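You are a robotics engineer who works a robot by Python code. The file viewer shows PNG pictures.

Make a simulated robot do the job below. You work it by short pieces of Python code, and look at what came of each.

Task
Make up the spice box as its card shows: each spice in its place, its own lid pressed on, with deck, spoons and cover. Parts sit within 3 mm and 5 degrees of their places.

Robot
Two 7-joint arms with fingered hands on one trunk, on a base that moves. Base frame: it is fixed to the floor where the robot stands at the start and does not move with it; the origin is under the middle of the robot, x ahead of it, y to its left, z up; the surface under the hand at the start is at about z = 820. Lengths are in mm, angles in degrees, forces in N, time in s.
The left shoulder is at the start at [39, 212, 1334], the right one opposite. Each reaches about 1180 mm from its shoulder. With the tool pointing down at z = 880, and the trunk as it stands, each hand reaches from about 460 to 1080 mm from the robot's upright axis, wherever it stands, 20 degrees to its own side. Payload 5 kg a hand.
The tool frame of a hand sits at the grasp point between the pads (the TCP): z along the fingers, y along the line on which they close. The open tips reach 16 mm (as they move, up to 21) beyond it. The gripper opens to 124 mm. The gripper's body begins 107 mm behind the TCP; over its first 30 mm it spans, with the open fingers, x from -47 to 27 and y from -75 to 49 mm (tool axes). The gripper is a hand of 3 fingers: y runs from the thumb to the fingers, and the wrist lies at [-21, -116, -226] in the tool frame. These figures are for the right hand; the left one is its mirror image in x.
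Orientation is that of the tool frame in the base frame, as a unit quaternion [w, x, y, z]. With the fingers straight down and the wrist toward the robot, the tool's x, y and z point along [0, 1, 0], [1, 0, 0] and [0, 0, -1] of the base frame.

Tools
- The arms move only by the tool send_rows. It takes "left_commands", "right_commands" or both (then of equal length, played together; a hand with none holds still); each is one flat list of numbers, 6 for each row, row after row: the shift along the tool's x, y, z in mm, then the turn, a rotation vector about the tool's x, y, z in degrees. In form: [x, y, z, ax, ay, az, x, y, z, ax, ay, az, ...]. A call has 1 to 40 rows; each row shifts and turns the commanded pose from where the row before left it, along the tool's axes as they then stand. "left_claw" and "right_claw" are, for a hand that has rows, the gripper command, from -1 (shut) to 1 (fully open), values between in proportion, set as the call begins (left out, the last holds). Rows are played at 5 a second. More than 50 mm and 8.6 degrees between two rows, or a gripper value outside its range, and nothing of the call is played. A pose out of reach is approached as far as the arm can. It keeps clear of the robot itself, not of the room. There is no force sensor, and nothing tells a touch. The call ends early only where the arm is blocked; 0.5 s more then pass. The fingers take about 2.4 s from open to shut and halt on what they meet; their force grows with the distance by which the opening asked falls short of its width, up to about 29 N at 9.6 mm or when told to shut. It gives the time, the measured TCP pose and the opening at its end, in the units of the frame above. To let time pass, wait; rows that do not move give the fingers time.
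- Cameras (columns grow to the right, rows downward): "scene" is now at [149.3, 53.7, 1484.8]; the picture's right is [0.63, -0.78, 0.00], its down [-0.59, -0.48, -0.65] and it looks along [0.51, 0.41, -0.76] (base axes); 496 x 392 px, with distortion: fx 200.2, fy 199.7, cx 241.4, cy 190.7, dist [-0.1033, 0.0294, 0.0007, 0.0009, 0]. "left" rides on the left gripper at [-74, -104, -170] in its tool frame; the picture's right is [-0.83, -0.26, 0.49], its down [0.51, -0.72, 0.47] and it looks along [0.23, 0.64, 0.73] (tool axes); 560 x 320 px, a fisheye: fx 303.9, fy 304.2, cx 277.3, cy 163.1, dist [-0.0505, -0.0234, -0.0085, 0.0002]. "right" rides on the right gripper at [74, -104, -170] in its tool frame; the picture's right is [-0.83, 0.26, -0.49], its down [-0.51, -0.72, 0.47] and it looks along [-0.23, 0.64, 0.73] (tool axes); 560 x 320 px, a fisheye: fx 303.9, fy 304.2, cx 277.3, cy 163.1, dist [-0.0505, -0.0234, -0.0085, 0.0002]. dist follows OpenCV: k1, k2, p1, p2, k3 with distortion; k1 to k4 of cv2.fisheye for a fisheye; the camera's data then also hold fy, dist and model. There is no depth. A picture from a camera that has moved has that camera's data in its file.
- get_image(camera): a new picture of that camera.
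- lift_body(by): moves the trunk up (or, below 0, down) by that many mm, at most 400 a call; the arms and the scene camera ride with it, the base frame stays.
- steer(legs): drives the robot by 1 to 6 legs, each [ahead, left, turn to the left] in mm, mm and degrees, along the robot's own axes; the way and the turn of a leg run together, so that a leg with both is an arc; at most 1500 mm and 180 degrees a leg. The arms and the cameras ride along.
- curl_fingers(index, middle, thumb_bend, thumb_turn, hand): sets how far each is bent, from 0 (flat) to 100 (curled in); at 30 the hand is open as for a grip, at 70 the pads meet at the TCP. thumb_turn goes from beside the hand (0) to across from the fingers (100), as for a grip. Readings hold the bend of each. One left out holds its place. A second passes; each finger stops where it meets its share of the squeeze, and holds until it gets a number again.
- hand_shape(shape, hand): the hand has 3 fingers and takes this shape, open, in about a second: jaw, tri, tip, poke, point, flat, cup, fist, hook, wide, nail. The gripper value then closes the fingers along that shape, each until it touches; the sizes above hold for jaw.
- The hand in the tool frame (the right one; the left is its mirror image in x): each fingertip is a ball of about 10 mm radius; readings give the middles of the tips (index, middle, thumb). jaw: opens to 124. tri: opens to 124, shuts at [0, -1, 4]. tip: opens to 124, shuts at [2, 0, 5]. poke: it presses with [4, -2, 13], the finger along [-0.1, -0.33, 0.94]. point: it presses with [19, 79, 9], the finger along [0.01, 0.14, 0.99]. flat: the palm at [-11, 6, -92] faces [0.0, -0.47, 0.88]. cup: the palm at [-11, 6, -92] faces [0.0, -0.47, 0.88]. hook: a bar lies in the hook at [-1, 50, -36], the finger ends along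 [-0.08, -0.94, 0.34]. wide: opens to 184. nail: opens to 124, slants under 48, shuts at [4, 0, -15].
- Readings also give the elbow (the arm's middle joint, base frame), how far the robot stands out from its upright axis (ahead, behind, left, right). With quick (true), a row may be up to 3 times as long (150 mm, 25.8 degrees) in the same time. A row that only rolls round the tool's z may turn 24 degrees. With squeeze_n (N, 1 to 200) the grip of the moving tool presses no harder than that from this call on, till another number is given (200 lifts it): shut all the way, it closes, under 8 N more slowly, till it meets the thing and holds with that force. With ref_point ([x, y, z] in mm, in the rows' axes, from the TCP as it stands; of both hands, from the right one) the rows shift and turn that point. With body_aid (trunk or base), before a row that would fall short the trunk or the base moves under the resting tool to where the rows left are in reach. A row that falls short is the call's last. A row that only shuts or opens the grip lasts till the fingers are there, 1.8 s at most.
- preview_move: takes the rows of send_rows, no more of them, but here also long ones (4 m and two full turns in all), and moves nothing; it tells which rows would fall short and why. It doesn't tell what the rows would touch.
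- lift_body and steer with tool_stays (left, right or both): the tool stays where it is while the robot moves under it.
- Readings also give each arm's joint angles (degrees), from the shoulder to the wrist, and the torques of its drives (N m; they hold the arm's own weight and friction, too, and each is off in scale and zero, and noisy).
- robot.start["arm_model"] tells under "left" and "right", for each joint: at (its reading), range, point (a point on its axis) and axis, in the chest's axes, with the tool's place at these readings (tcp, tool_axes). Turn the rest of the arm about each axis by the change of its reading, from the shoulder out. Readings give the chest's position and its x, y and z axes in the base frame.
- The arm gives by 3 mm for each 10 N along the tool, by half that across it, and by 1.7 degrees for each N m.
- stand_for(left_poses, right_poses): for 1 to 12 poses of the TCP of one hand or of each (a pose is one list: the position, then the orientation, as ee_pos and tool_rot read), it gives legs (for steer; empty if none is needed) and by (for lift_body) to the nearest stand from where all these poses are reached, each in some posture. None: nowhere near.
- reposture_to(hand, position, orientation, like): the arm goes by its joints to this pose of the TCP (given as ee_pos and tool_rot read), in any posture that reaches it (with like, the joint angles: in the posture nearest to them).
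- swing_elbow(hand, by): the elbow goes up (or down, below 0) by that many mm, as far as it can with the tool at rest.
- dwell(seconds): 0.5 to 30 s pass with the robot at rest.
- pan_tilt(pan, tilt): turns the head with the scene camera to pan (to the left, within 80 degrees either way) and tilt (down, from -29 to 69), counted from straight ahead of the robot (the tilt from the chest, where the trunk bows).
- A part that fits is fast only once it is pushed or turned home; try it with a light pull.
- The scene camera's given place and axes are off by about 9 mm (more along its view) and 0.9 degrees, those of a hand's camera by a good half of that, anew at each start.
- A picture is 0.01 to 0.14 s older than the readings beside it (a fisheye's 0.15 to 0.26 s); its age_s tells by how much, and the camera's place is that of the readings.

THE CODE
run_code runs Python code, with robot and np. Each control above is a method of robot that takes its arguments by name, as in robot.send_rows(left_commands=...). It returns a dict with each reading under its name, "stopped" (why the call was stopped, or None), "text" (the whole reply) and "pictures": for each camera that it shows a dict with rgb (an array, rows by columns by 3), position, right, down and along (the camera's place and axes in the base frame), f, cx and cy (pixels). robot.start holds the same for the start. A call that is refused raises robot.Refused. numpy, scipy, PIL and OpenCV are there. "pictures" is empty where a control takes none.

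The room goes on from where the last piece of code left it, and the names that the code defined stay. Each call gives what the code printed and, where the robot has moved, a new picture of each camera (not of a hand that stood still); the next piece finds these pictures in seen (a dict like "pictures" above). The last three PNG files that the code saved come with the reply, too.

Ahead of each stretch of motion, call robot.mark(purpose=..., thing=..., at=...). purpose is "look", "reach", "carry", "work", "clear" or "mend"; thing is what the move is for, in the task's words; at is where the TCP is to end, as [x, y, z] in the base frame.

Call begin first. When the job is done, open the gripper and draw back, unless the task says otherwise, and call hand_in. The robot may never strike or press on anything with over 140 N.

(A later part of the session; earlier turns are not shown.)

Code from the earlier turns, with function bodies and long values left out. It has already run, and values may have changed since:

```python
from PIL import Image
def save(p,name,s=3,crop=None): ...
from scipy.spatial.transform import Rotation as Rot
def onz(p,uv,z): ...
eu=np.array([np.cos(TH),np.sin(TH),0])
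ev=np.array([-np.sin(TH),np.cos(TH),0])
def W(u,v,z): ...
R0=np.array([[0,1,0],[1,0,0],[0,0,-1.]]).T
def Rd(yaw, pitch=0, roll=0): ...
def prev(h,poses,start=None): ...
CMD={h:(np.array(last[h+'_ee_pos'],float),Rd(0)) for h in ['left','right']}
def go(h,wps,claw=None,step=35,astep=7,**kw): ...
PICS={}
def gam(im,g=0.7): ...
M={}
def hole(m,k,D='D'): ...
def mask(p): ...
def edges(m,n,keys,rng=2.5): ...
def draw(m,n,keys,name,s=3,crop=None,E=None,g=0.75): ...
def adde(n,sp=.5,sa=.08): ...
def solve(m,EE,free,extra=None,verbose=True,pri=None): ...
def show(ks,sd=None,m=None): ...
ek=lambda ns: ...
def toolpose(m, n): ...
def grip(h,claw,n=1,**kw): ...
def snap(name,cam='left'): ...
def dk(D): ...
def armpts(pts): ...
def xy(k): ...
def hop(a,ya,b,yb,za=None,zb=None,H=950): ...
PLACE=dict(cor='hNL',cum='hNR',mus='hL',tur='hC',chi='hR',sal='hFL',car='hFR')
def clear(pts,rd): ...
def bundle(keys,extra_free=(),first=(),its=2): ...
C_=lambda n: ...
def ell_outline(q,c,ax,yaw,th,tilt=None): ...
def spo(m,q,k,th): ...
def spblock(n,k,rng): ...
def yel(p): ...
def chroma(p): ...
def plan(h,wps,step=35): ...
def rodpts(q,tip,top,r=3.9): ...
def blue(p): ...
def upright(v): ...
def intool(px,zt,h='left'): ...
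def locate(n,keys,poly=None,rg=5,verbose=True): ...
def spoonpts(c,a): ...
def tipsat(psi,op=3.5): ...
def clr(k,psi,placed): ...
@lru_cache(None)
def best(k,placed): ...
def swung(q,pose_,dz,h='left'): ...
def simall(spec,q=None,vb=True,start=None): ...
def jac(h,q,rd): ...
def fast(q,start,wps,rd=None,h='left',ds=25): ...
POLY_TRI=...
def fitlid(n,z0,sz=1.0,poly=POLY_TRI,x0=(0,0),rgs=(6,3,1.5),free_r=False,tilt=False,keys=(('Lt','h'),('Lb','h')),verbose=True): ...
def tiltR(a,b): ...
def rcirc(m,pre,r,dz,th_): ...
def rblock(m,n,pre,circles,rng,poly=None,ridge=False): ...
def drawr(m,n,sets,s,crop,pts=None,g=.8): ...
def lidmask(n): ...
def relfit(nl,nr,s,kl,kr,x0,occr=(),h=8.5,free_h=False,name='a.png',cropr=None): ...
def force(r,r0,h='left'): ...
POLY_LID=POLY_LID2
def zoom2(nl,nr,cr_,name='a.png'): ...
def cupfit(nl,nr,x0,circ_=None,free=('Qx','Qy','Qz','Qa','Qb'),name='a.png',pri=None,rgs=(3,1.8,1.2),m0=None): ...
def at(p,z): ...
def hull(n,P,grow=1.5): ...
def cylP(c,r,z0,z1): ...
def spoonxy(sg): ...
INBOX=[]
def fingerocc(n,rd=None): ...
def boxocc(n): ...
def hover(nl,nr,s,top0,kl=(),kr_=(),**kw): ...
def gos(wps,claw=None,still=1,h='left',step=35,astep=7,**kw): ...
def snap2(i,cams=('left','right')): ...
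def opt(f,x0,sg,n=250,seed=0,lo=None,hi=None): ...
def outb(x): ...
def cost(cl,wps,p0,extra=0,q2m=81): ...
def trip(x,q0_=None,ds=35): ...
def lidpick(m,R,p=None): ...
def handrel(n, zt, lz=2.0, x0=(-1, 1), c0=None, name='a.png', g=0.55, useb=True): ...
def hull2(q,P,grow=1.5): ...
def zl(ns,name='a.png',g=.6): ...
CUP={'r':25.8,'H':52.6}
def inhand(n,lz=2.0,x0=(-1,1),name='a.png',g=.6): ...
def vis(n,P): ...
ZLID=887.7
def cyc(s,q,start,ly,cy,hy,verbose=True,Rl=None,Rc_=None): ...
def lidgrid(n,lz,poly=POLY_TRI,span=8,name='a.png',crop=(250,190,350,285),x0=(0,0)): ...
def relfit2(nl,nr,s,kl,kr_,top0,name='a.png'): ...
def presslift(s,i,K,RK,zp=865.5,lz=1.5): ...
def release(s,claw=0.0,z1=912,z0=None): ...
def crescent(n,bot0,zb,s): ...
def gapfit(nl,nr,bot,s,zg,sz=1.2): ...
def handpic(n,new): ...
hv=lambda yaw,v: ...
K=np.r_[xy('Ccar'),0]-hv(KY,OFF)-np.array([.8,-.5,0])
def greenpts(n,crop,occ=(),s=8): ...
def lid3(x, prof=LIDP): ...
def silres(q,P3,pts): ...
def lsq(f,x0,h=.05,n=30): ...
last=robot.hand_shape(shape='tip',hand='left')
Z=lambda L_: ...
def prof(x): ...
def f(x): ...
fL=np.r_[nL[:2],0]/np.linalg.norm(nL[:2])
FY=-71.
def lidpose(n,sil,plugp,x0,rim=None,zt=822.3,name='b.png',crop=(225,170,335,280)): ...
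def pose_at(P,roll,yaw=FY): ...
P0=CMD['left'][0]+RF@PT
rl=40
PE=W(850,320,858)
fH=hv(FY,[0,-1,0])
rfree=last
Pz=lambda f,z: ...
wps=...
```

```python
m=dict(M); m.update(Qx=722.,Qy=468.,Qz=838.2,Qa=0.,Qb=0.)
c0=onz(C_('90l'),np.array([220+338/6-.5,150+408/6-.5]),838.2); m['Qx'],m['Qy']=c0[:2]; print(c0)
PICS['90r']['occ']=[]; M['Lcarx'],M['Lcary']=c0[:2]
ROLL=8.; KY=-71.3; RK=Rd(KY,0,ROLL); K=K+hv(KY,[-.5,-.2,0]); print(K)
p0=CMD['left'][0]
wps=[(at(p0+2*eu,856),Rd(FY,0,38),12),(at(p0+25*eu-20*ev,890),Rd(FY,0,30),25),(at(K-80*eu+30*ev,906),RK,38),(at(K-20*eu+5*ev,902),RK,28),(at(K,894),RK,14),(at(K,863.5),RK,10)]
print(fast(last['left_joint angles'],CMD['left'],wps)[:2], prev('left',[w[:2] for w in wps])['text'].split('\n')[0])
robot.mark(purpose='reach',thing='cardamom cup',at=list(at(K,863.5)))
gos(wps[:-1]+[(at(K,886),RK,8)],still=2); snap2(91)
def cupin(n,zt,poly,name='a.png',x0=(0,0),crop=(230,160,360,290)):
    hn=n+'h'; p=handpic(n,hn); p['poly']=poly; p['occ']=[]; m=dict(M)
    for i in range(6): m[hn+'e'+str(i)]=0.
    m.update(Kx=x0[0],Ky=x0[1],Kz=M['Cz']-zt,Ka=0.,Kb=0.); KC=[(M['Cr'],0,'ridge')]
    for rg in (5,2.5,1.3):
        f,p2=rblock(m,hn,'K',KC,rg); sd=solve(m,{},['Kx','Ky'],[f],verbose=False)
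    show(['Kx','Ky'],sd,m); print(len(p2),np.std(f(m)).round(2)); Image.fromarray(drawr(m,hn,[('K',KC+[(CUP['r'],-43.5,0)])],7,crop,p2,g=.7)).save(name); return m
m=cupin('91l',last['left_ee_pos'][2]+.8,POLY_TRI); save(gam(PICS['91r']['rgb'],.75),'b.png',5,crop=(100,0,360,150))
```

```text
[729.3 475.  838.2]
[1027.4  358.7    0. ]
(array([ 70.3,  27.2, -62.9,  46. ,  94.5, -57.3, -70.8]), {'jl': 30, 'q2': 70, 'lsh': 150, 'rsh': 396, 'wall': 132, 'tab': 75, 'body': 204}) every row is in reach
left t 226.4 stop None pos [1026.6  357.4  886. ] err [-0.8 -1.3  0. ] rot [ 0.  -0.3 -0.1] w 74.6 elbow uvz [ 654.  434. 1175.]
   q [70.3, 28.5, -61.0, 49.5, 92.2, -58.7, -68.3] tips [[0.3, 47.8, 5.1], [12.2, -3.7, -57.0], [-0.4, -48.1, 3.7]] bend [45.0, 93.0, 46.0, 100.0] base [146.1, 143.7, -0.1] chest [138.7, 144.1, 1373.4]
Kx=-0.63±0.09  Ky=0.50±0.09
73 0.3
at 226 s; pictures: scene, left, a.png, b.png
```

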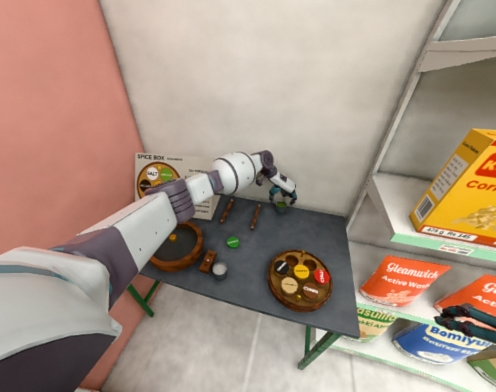

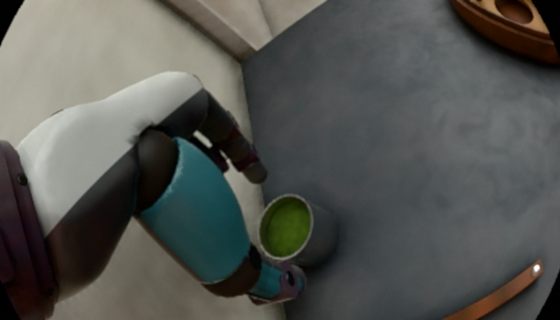

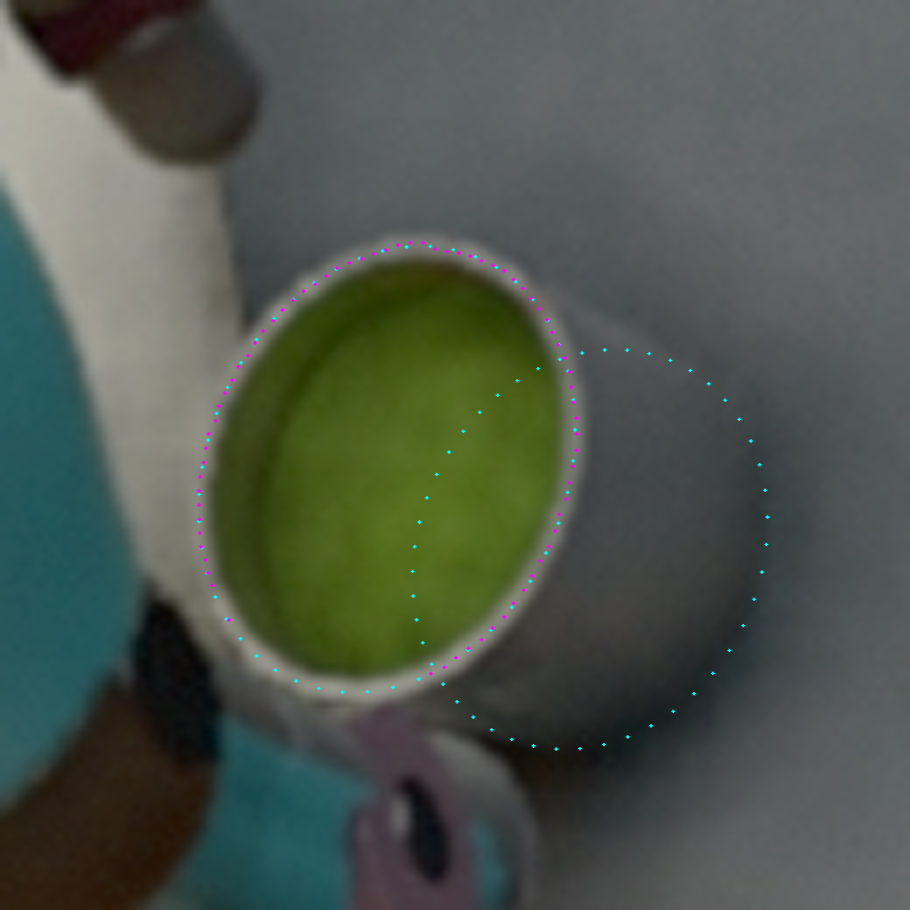

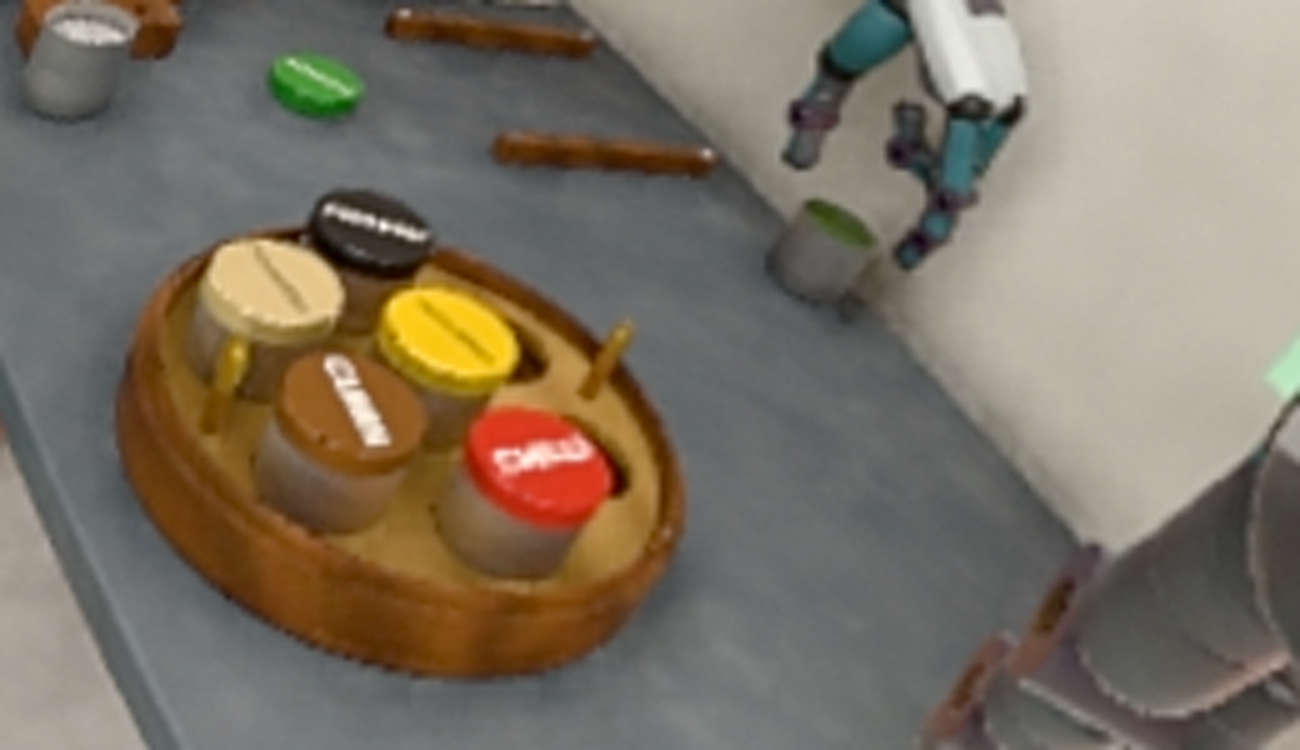

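```python
go('left',[(at(K,863),RK,8)])
r=grip('left',-1,4,squeeze_n=12); snap2(92,('left',))
POLY_CUP=[(0,0),(60,0),(160,68),(200,68),(240,98),(258,122),(275,160),(278,180),(262,190),(246,200),(250,232),(262,243),(285,242),(300,251),(306,262),(303,290),(255,300),(205,292),(130,230),(60,320),(0,320)]
m=cupin('92l',last['left_ee_pos'][2]+.8,POLY_CUP)
```

```text
left t 227.3 stop None pos [1026.8  359.4  865.1] err [-0.6  0.7  2.1] rot [ 0.  -0.3 -0.1] w 74.6 elbow uvz [ 647.  419. 1162.]
   q [69.4, 27.2, -60.4, 46.7, 92.4, -58.0, -70.7] tips [[0.3, 47.8, 5.1], [12.2, -3.7, -57.0], [-0.4, -48.1, 3.7]] bend [45.0, 93.0, 46.0, 100.0] base [146.1, 143.7, -0.1] chest [139.0, 144.0, 1373.4]
left t 229.6 stop None pos [1026.6  359.2  865. ] err [-0.8  0.5  2. ] rot [ 0.  -0.3 -0.1] w 44.5 elbow uvz [ 653.  423. 1169.]
   q [69.4, 27.2, -60.4, 46.8, 92.3, -58.0, -70.6] tips [[-0.9, 31.5, 4.6], [12.1, -5.4, -67.6], [-0.3, -35.3, 4.1]] bend [56.0, 99.0, 55.0, 100.0] base [146.1, 143.7, -0.1] chest [139.0, 144.0, 1373.4]
Kx=-0.80±0.13  Ky=0.37±0.10
35 0.31
at 230 s; pictures: scene, left, a.png
```

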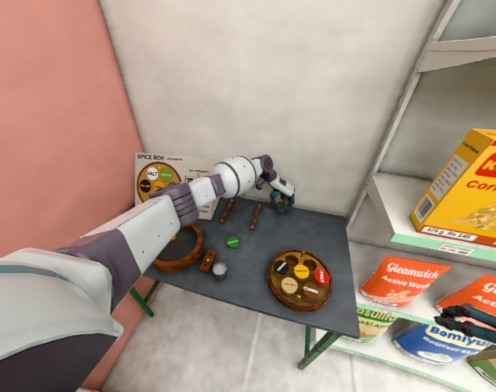

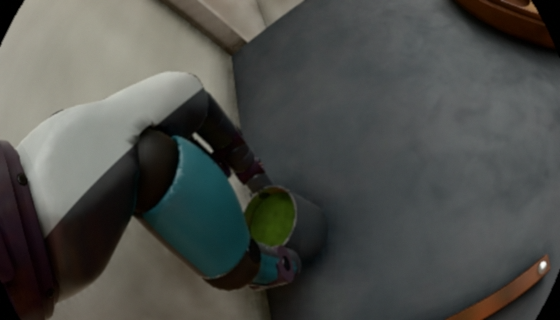

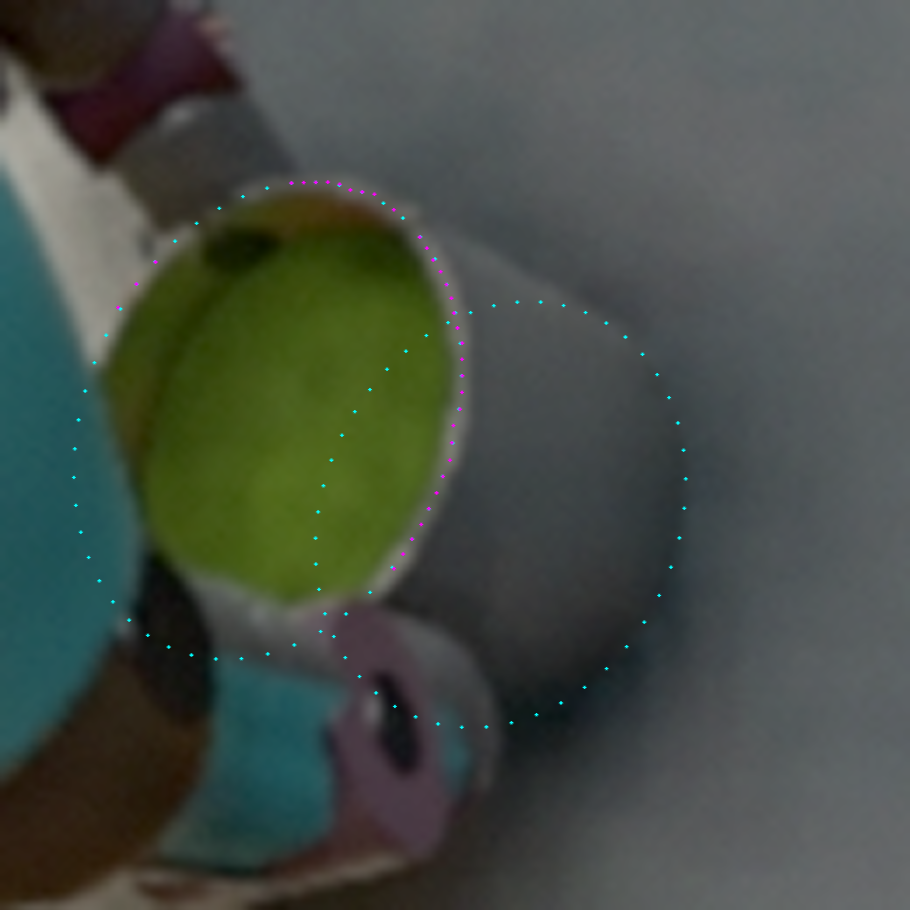

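```python
robot.mark(purpose='carry',thing='cardamom cup',at=list(at(hole(M,'hFR','E'),873)))
gos([(at(K,872),RK,5),(at(K-6*eu,882),RK,7)],still=2); snap2(93)
def opencup(n,lz=4.1,x0=(-.8,.4),name='a.png'):
    hn=n+'h'; p=handpic(n,hn); p['poly']=POLY_CUP; p['occ']=[]; m=dict(M)
    for i in range(6): m[hn+'e'+str(i)]=0.
    m.update(Qx=x0[0],Qy=x0[1],Qz=lz,Qa=0.,Qb=0.); LC=[(M['Cr'],0,'ridge'),(CUP['r'],-43.4,'near')]
    for rg in (3,1.8,1.2):
        f,p1=rblock(m,hn,'Q',LC,rg); sd=solve(m,{},['Qx','Qy','Qa','Qb'],[f],verbose=False,pri={'Qa':(0,3),'Qb':(0,3)})
    show(['Qx','Qy','Qa','Qb'],sd,m); m['bot']=rcirc(m,'Q',0,-43.4,np.zeros(1))[0]; print('bottom',m['bot'].round(1),len(p1))
    Image.fromarray(drawr(m,hn,[('Q',LC)],7,(230,170,345,285),p1,g=.6)).save(name); return m
mi=opencup('93l'); save(gam(PICS['93r']['rgb'],.75),'b.png',12,crop=(230,5,310,75))
```

```text
left t 231.2 stop None pos [1021.2  357.3  882.4] err [-0.3 -0.2  0.4] rot [ 0.  -0.3 -0.1] w 44.5 elbow uvz [ 648.  441. 1177.]
   q [69.9, 29.3, -62.1, 50.9, 92.7, -57.9, -67.5] tips [[-0.9, 31.5, 4.6], [12.3, -4.2, -70.6], [-0.3, -35.3, 4.1]] bend [55.0, 100.0, 55.0, 100.0] base [146.1, 143.6, -0.1] chest [138.8, 143.9, 1373.7]
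Qx=-1.00±0.13  Qy=0.30±0.09  Qa=0.05±0.33  Qb=0.49±0.31
bottom [ -1.   -0.1 -39.3] 53
at 231 s; pictures: scene, left, a.png, b.png
```

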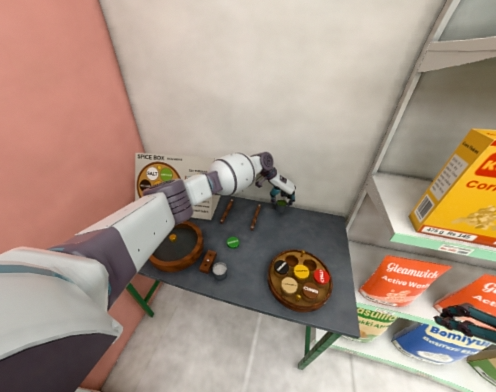

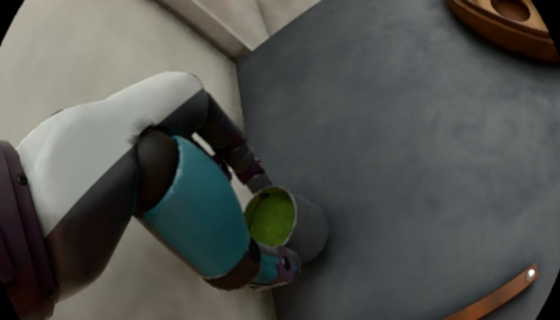

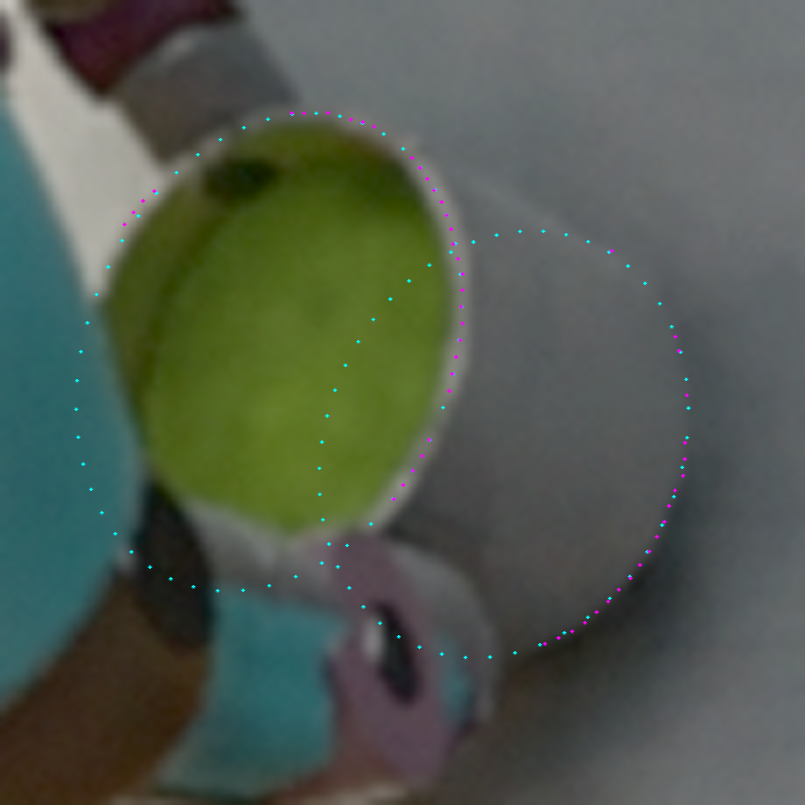

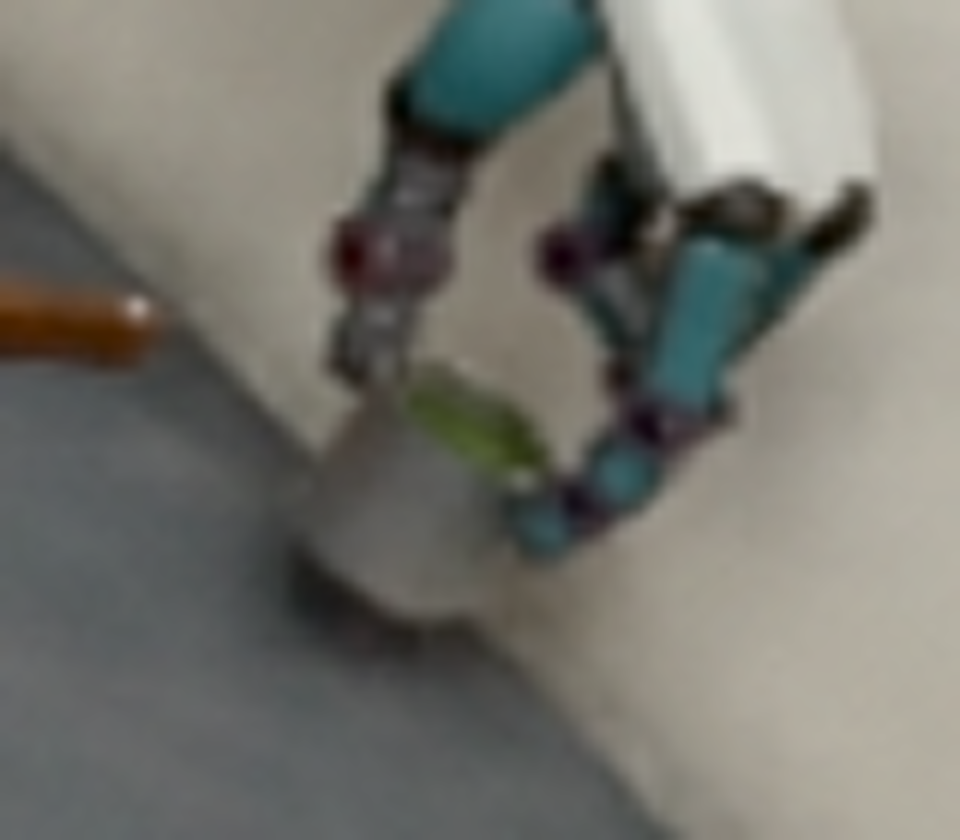

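```python
HY=-71.3; RH=RK; BIAS=np.array([.8,-1.2,0])
H=np.r_[hole(M,'hFR','E'),0]-hv(HY,np.r_[mi['bot'][:2],0])-BIAS
p0=CMD['left'][0]
wps=[(at(p0+[-12,-10,0],892),RH,12),(at(p0+[-45,-50,0],905),RH,22),((880,185,916),RH,30),((835,138,917),RH,28),((795,137,916),RH,22),(at(H+[6,-3,0],913),RH,14),(at(H,906),RH,9),(at(H,894.5),RH,6)]
print(fast(last['left_joint angles'],CMD['left'],wps+[(at(H,873),RH)])[:2], prev('left',[w[:2] for w in wps])['text'].split('\n')[0])
gos(wps,still=3); snap2(94)
mi=opencup('94l')
for n in ('94l','94r'): adde(n,1.2,.15)
bot=np.array(last['left_ee_pos'])+[.3,0,.8]+hv(HY,mi['bot']); print(bot)
PICS['94l']['poly']=POLY_CUP
d=gapfit('94l',None,bot,'car',bot[2]-M['Ez']); save(gam(PICS['94r']['rgb'],.75),'b.png',9,crop=(150,30,270,140))
```

```text
(array([ 60.6,  38.4, -73.2, 102.8,  59.7, -50.4, -13.6]), {'jl': 38, 'q2': 39, 'lsh': 214, 'rsh': 219, 'wall': 341, 'tab': 156, 'body': 206}) every row is in reach
left t 236.2 stop None pos [766.6 150.5 892.5] err [-0.  -0.2 -2. ] rot [-0.1 -0.  -0.1] w 45.0 elbow uvz [ 598.  517. 1138.]
   q [61.3, 38.8, -72.0, 104.4, 60.4, -52.2, -13.1] tips [[-0.9, 31.5, 4.6], [12.0, -3.2, -70.6], [0.3, -35.2, 2.7]] bend [55.0, 100.0, 54.0, 100.0] base [146.1, 143.7, -0.1] chest [139.1, 144.0, 1373.2]
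Qx=-0.64±0.12  Qy=0.17±0.09  Qa=1.43±0.31  Qb=0.45±0.24
bottom [ -1.7  -0.2 -39.3] 56
[766.2 152.1 854. ]
[22]
cup-hole [ 0.8 -0.   3.3] sd [0.6 0.4 1.1] res 0.22
at 236 s; pictures: scene, left, a.png, b.png
```

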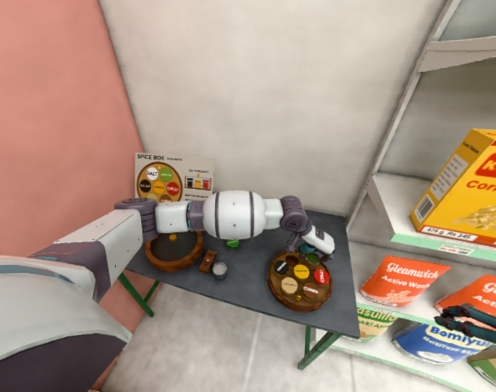

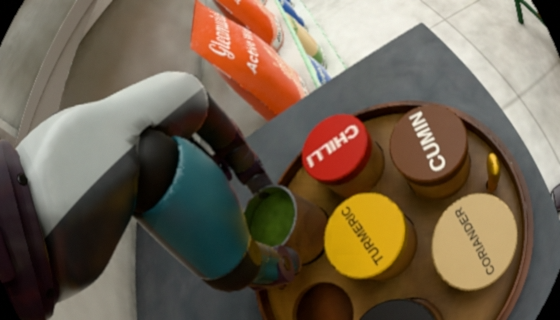

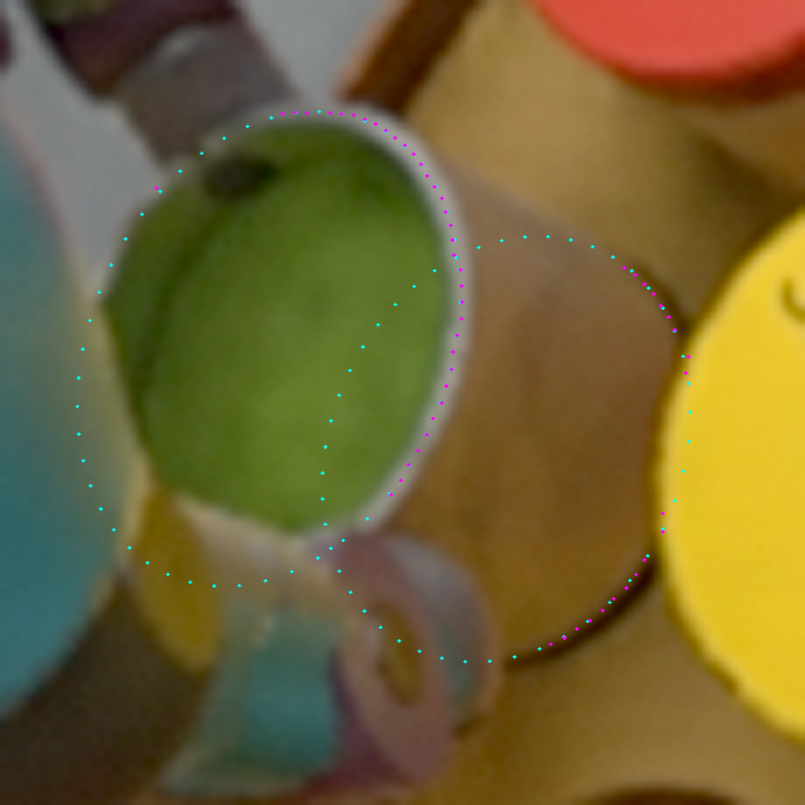

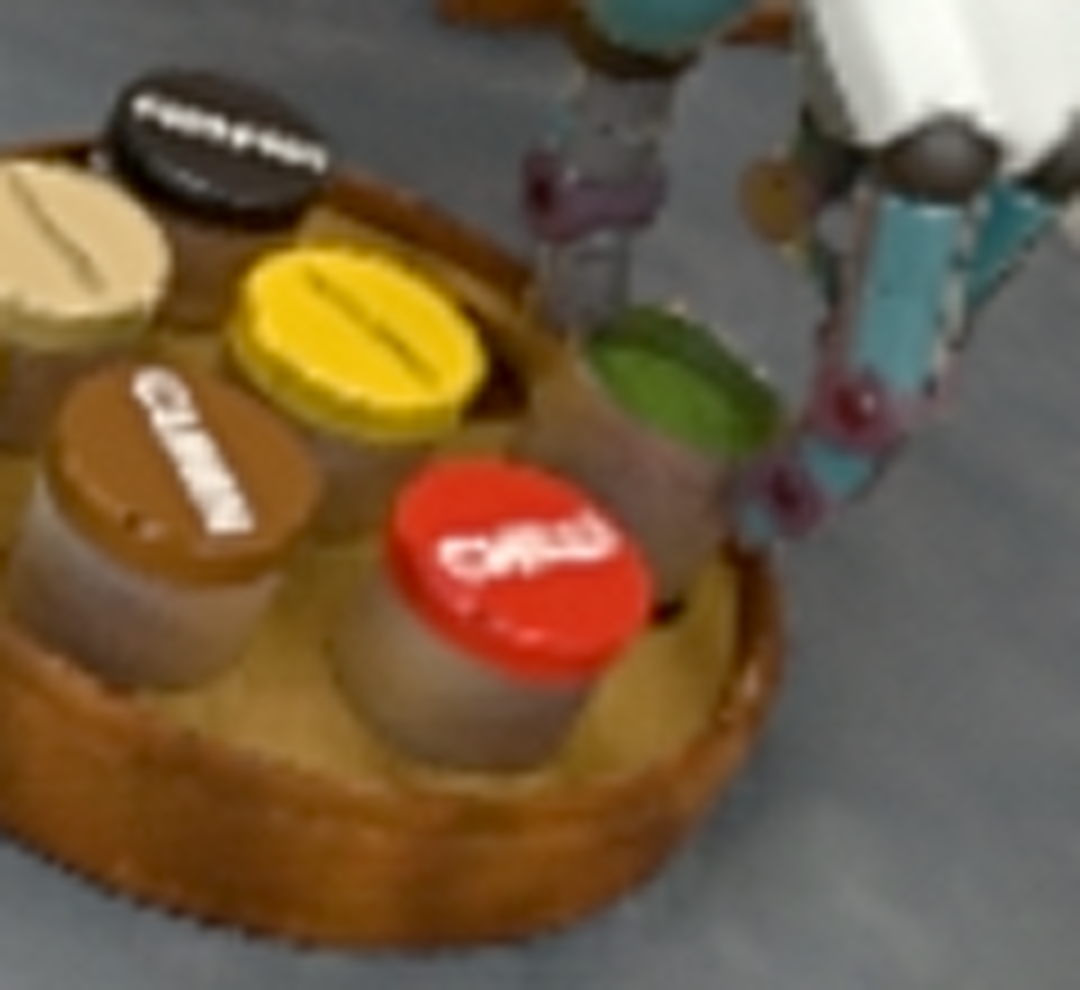

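```python
M.update(Brt=27.0,Brb=27.3,Bzt=887.5,Bzb=879.0)
for s in PLACE: M['B'+s+'x'],M['B'+s+'y']=hole(M,PLACE[s],'E')
def lidkeys(ss): return [k for s in ss for k in (('gen',('B'+s,'Brt','Bzt','far')),('gen',('B'+s,'Brb','Bzb','near')))]
def locbox(n,occ=(),poly=None,ss=None,skip=(),rg=4,extra=()):
    adde(n,1.2,.15); q=C_(n); ss=[s for s in (ss or INBOX) if s not in skip]
    for k in ek([n]): M[k]=0.
    if poly: PICS[n]['poly']=poly
    d={s:np.linalg.norm(np.r_[hole(M,PLACE[s],'E'),885]-q['position']) for s in INBOX}
    for r_ in (rg,2,1.3):
        E=[]
        for s in ss:
            PICS[n]['occ']=list(occ)+boxocc(n)[:2]+[hull(n,cylP(hole(M,PLACE[t],'E'),27.5,870,ZLID)) for t in INBOX if d[t]<d[s]]
            E+=edges(M,n,lidkeys([s]),r_)
        PICS[n]['occ']=list(occ)+boxocc(n)
        E+=edges(M,n,[k for k in dk('E') if k[1] not in [PLACE[x] for x in INBOX] and k[0]=='Eht']+list(extra),r_)
        sd=solve(M,{n:E},ek([n]),verbose=r_==1.3)
    PICS[n]['E']=E; return toolpose(M,n) if PICS[n]['cam']!='scene' else None
hc=hole(M,'hFR','E')
tp,tR=locbox('94l',[hull('94l',cylP(hc,27,851,898),2)],POLY_CUP); print('true-cmd',(tp-CMD['left'][0]).round(1))
A=Rot.from_euler('x',ROLL,degrees=True).as_matrix()@R0
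b=tp+tR@A.T@mi['bot']; t_=tp+tR@A.T@[mi['Qx'],mi['Qy'],4.1]; print('bottom-hole',(b-np.r_[hc,M['Ez']]).round(1),'top',(t_-np.r_[hc,0]).round(1))
draw(M,'94l',[x[0] for x in PICS['94l']['E']],'a.png',4,crop=(270,90,540,320),E=PICS['94l']['E']);
```

```text
{'94l': (327, 0.56)}
true-cmd [ 0.8 -1.9 -1. ]
bottom-hole [-0.3 -0.2  3.7] top [  0.4  -1.  897.6]
at 236 s; pictures: a.png
```

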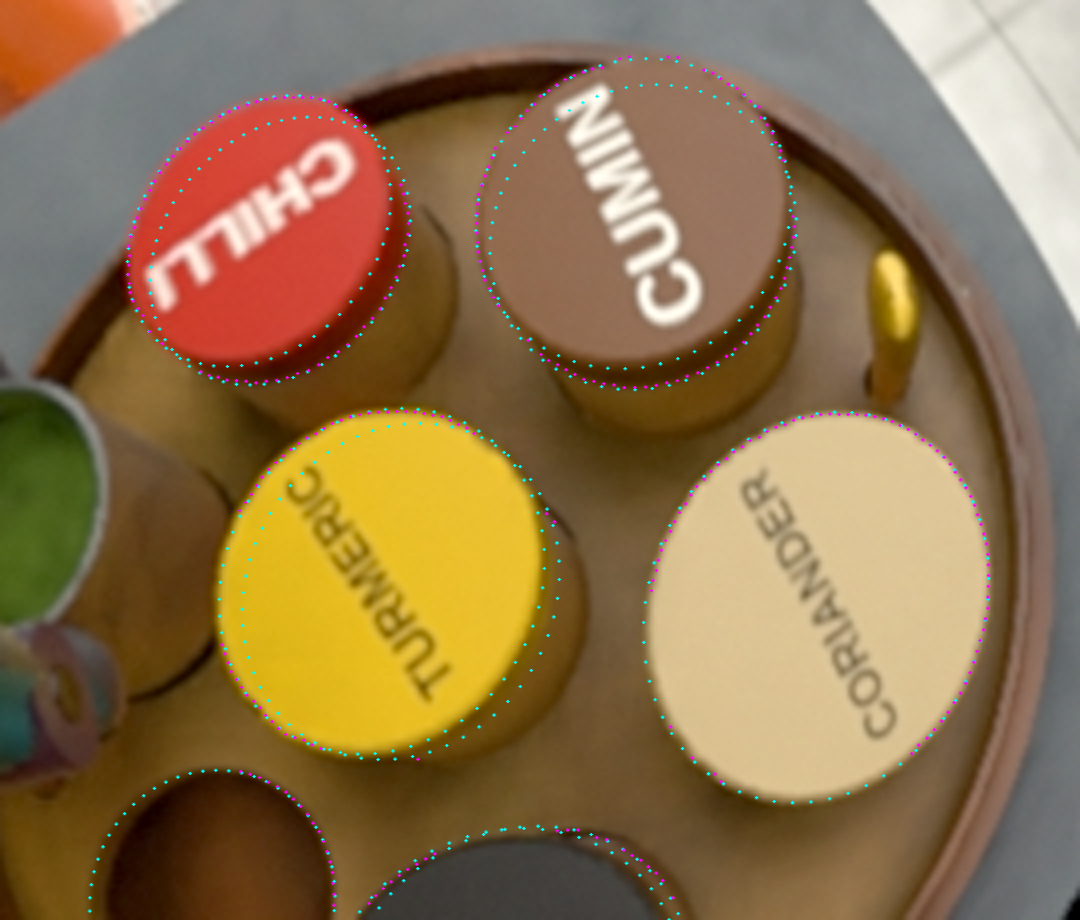

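```python
rfree=last; H=H+[-.2,.2,0]
gos([(at(H,887),RH,4),(at(H,873),RH,7)])
print(force(last,rfree)); snap2(95); mi=opencup('95l'); save(gam(PICS['95r']['rgb'],.75),'b.png',9,crop=(150,30,270,140))
```

```text
left t 237.4 stop None pos [764.7 149.4 872.8] err [-1.7 -1.5 -0.2] rot [-0.1 -0.  -0.1] w 45.0 elbow uvz [ 592.  515. 1126.]
   q [60.0, 38.4, -72.5, 103.0, 59.6, -50.7, -13.9] tips [[-0.9, 31.5, 4.6], [12.0, -3.2, -70.6], [0.3, -35.2, 2.7]] bend [55.0, 100.0, 54.0, 100.0] base [146.1, 143.7, -0.1] chest [139.2, 144.0, 1373.2]
(array([ 1. ,  0.1, -0.8]), array([ 0.4,  0. , -0.5,  0.1, -0.2,  0.1, -0. ]))
Qx=-0.45±0.14  Qy=0.27±0.11  Qa=0.26±0.41  Qb=0.65±0.41
bottom [ -0.6  -0.2 -39.3] 41
at 237 s; pictures: scene, left, a.png, b.png
```

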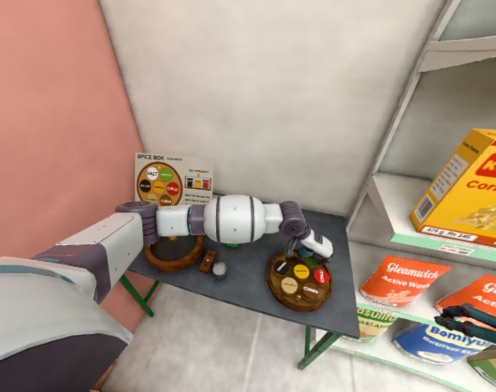

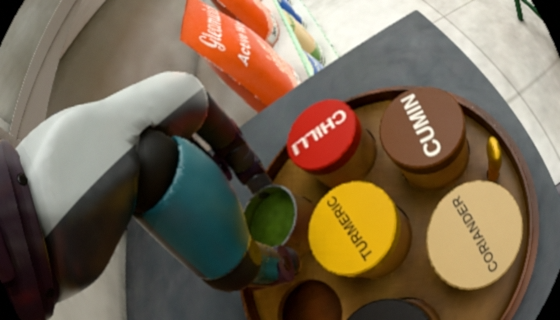

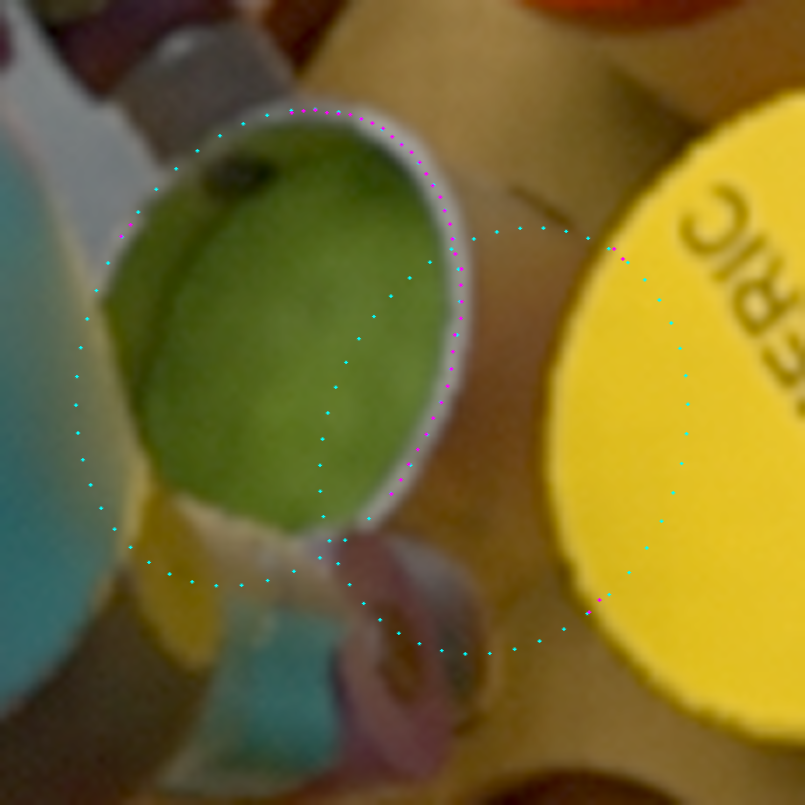

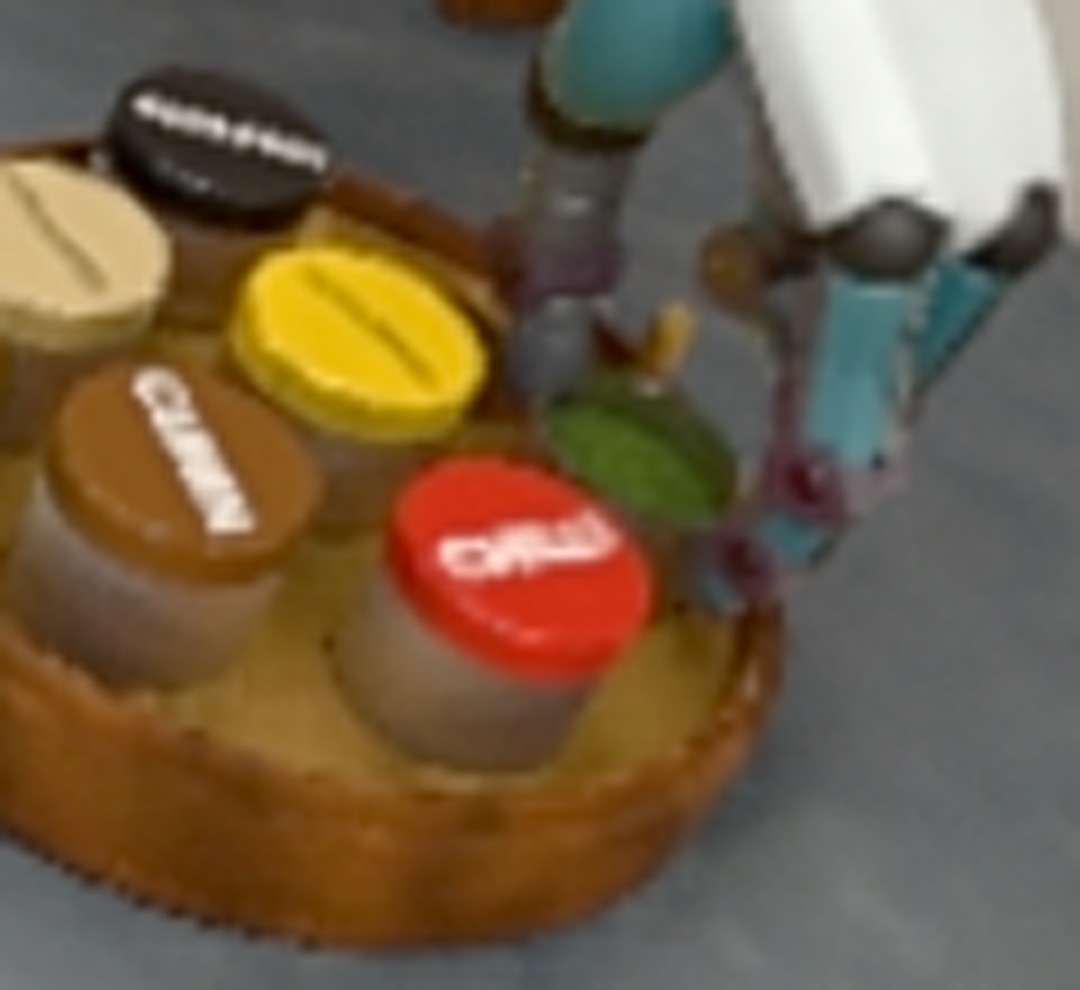

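```python
robot.mark(purpose='clear',thing='cardamom cup',at=list(at(H,912)))
go('left',[(at(H,872.3),RH,4),(at(H,872.5),RH,4),(at(H,874),RH,4),(at(H,912),RH,14)],claw=-.03)
ROLL=0.; LY=-59.; RL=Rd(LY); PL=np.r_[xy('Lcar'),0]-hv(LY,[-.5,.5,0])-np.array([.5,-.8,0])
robot.mark(purpose='reach',thing='cardamom lid',at=list(at(PL,836.5)))
wps=[(at(H+[-3,25,0],924),Rd(-70,0,7),25),(at(PL+[4,-35,0],918),RL,42),(at(PL,903),RL,22)]
print(fast(last['left_joint angles'],CMD['left'],wps+[(at(PL,837),RL)])[:2])
go('left',wps,claw=.18)
last=robot.hand_shape(shape='tri',hand='left'); print(last['left_gripper_width'],last['left_shape'])
gos([(at(PL,885),RL,6)],claw=.18,still=3); snap2(96)
m=lidgrid('96l',838.2-last['left_ee_pos'][2]-1.0); save(gam(PICS['96r']['rgb'],.75),'b.png',6,crop=(110,0,290,150))
```

```text
left t 239.9 stop None pos [765.2 151.7 909.9] err [-1.2  0.8 -2.1] rot [-0.1 -0.  -0.1] w 60.7 elbow uvz [ 599.  523. 1148.]
   q [62.6, 39.3, -72.0, 105.6, 61.2, -53.1, -12.2] tips [[-0.2, 39.4, 5.1], [11.7, -4.2, -56.7], [0.1, -41.1, 3.5]] bend [49.0, 93.0, 50.0, 100.0] base [146.1, 143.7, -0.1] chest [138.9, 144.0, 1373.3]
(array([ 51.1,  66.3, -66.9,  99. ,  92.6, -40.4, -40.9]), {'jl': 34, 'q2': 69, 'lsh': 188, 'rsh': 247, 'wall': 148, 'tab': 134, 'body': 221})
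left t 242.6 stop None pos [728.4 474.4 902.9] err [-0.2 -0.7 -0.1] rot [-0.3 -0.1 -0.3] w 71.8 elbow uvz [ 467.  712. 1242.]
   q [53.7, 69.4, -64.5, 103.7, 93.7, -44.5, -37.7] tips [[-0.2, 45.4, 5.2], [11.7, -4.2, -56.7], [-0.1, -46.4, 5.1]] bend [46.0, 93.0, 47.0, 100.0] base [146.1, 143.7, -0.1] chest [138.5, 144.3, 1373.7]
115.2 tri
left t 245.3 stop None pos [728.2 475.1 882.4] err [-0.4  0.  -2.6] rot [-0.3  0.  -0.1] w 72.8 elbow uvz [ 463.  707. 1234.]
   q [52.5, 68.5, -64.8, 102.4, 93.2, -43.4, -38.7] tips [[-11.7, 47.1, 4.8], [13.4, 45.3, 4.8], [-0.7, -46.7, 2.6]] bend [46.0, 47.0, 47.0, 99.0] base [146.1, 143.7, -0.1] chest [138.6, 144.0, 1373.7]
Qx=3.46±0.11  Qy=5.41±0.10
63 0.42
at 245 s; pictures: scene, left, a.png, b.png
```

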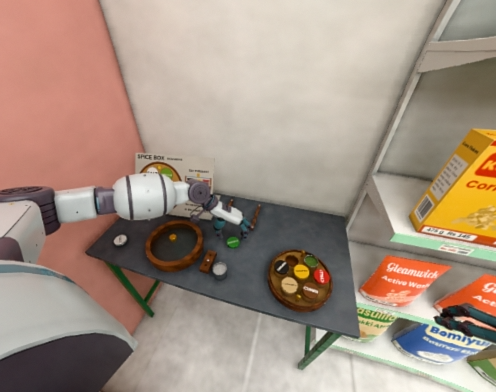

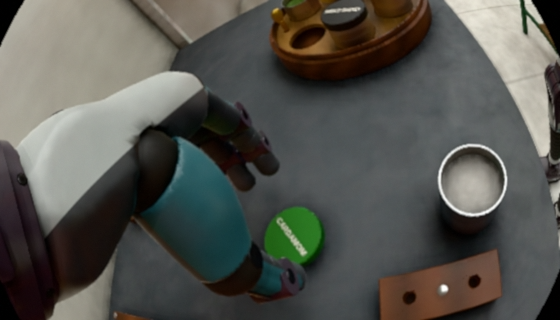

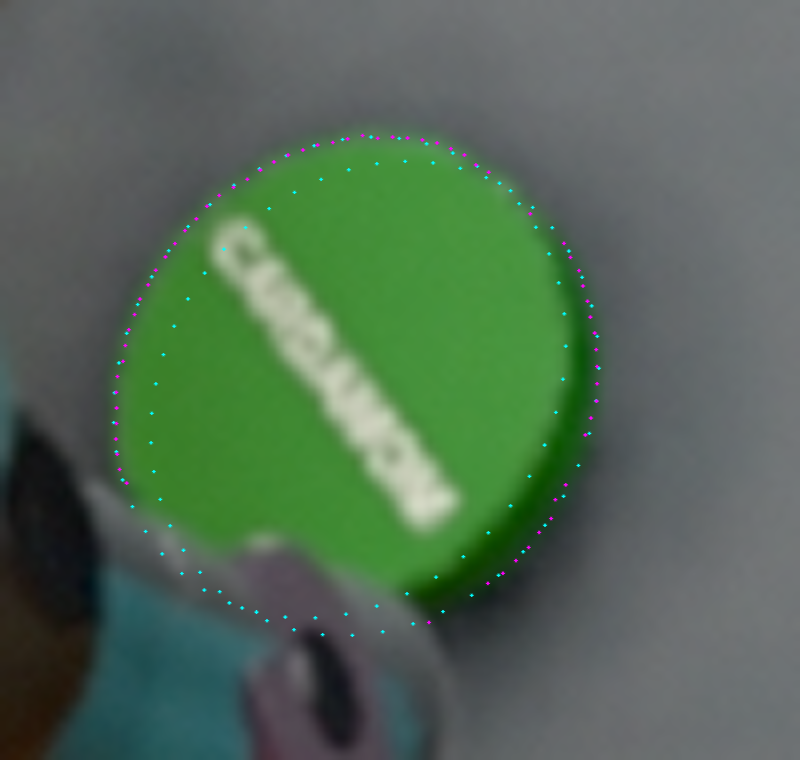

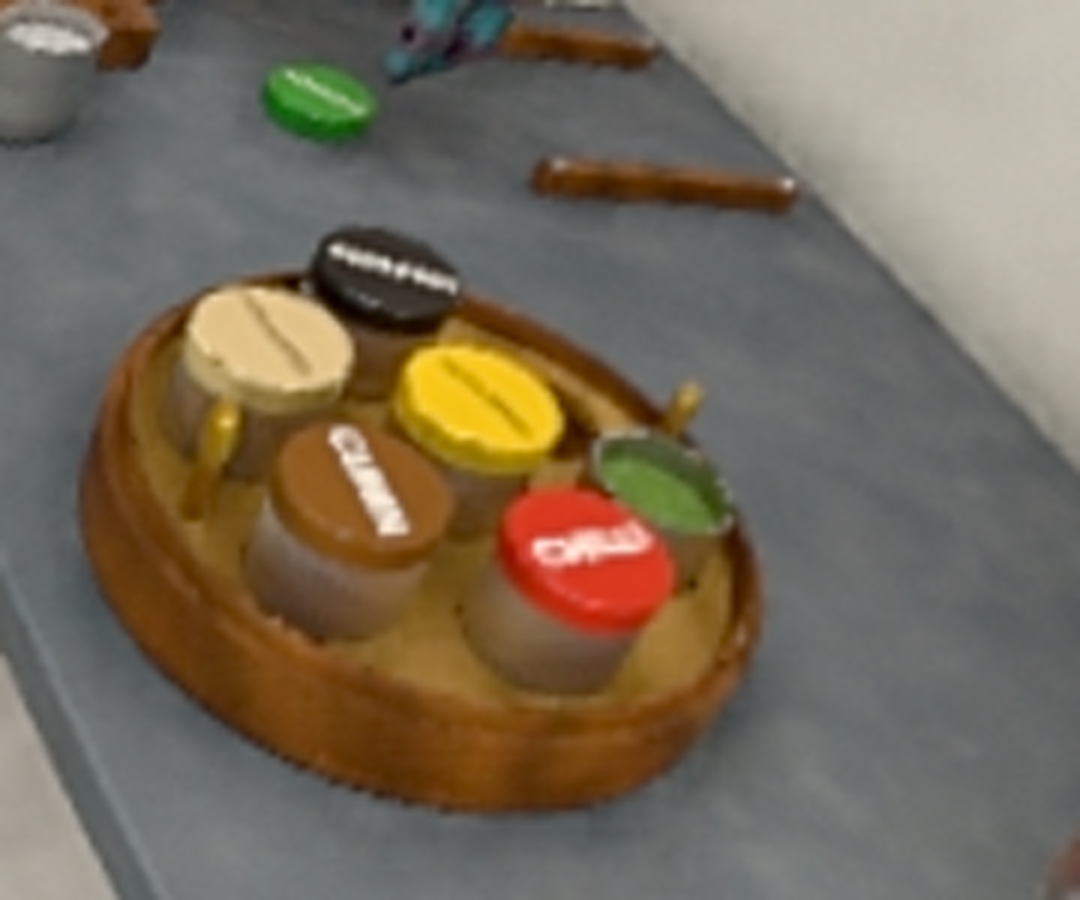

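```python
PL=PL+hv(LY,[3.7,4.7,0])
gos([(at(PL,866),RL,19),(at(PL,850),RL,18),(at(PL,837),RL,7)],still=1); snap2(97,('left',))
m=lidgrid('97l',838.2-last['left_ee_pos'][2]-1.0,crop=(230,170,340,275),span=5)
if abs(m['Qx'])<3 and abs(m['Qy']-.7)<2.5:
    r=grip('left',-1,3,squeeze_n=25); snap2(98,('left',))
    m=lidgrid('98l',1.5,poly=POLY_LID,span=5,crop=(230,170,340,275),name='b.png')
```

```text
left t 246.7 stop None pos [734.4 472.1 836.1] err [-0.1 -2.2 -0.9] rot [-0.3  0.  -0.1] w 72.8 elbow uvz [ 470.  694. 1210.]
   q [50.0, 65.3, -65.2, 98.0, 92.9, -41.2, -41.8] tips [[-11.2, 45.7, 4.5], [13.4, 45.3, 4.8], [-0.7, -46.7, 2.6]] bend [46.0, 47.0, 47.0, 99.0] base [146.1, 143.7, -0.1] chest [138.6, 144.0, 1373.7]
Qx=-0.77±0.13  Qy=1.71±0.10
37 0.7
left t 248.7 stop None pos [734.4 471.9 836.3] err [-0.1 -2.4 -0.7] rot [-0.1  0.1 -0.1] w 44.1 elbow uvz [ 470.  694. 1210.]
   q [50.0, 65.3, -65.3, 98.0, 92.8, -41.2, -41.8] tips [[-11.6, 29.1, 4.4], [12.4, 31.0, 5.2], [-0.7, -35.1, 3.0]] bend [57.0, 56.0, 56.0, 100.0] base [146.1, 143.7, -0.1] chest [138.6, 143.9, 1373.7]
Qx=-0.24±0.14  Qy=1.61±0.10
36 0.76
at 249 s; pictures: scene, left, a.png, b.png
```

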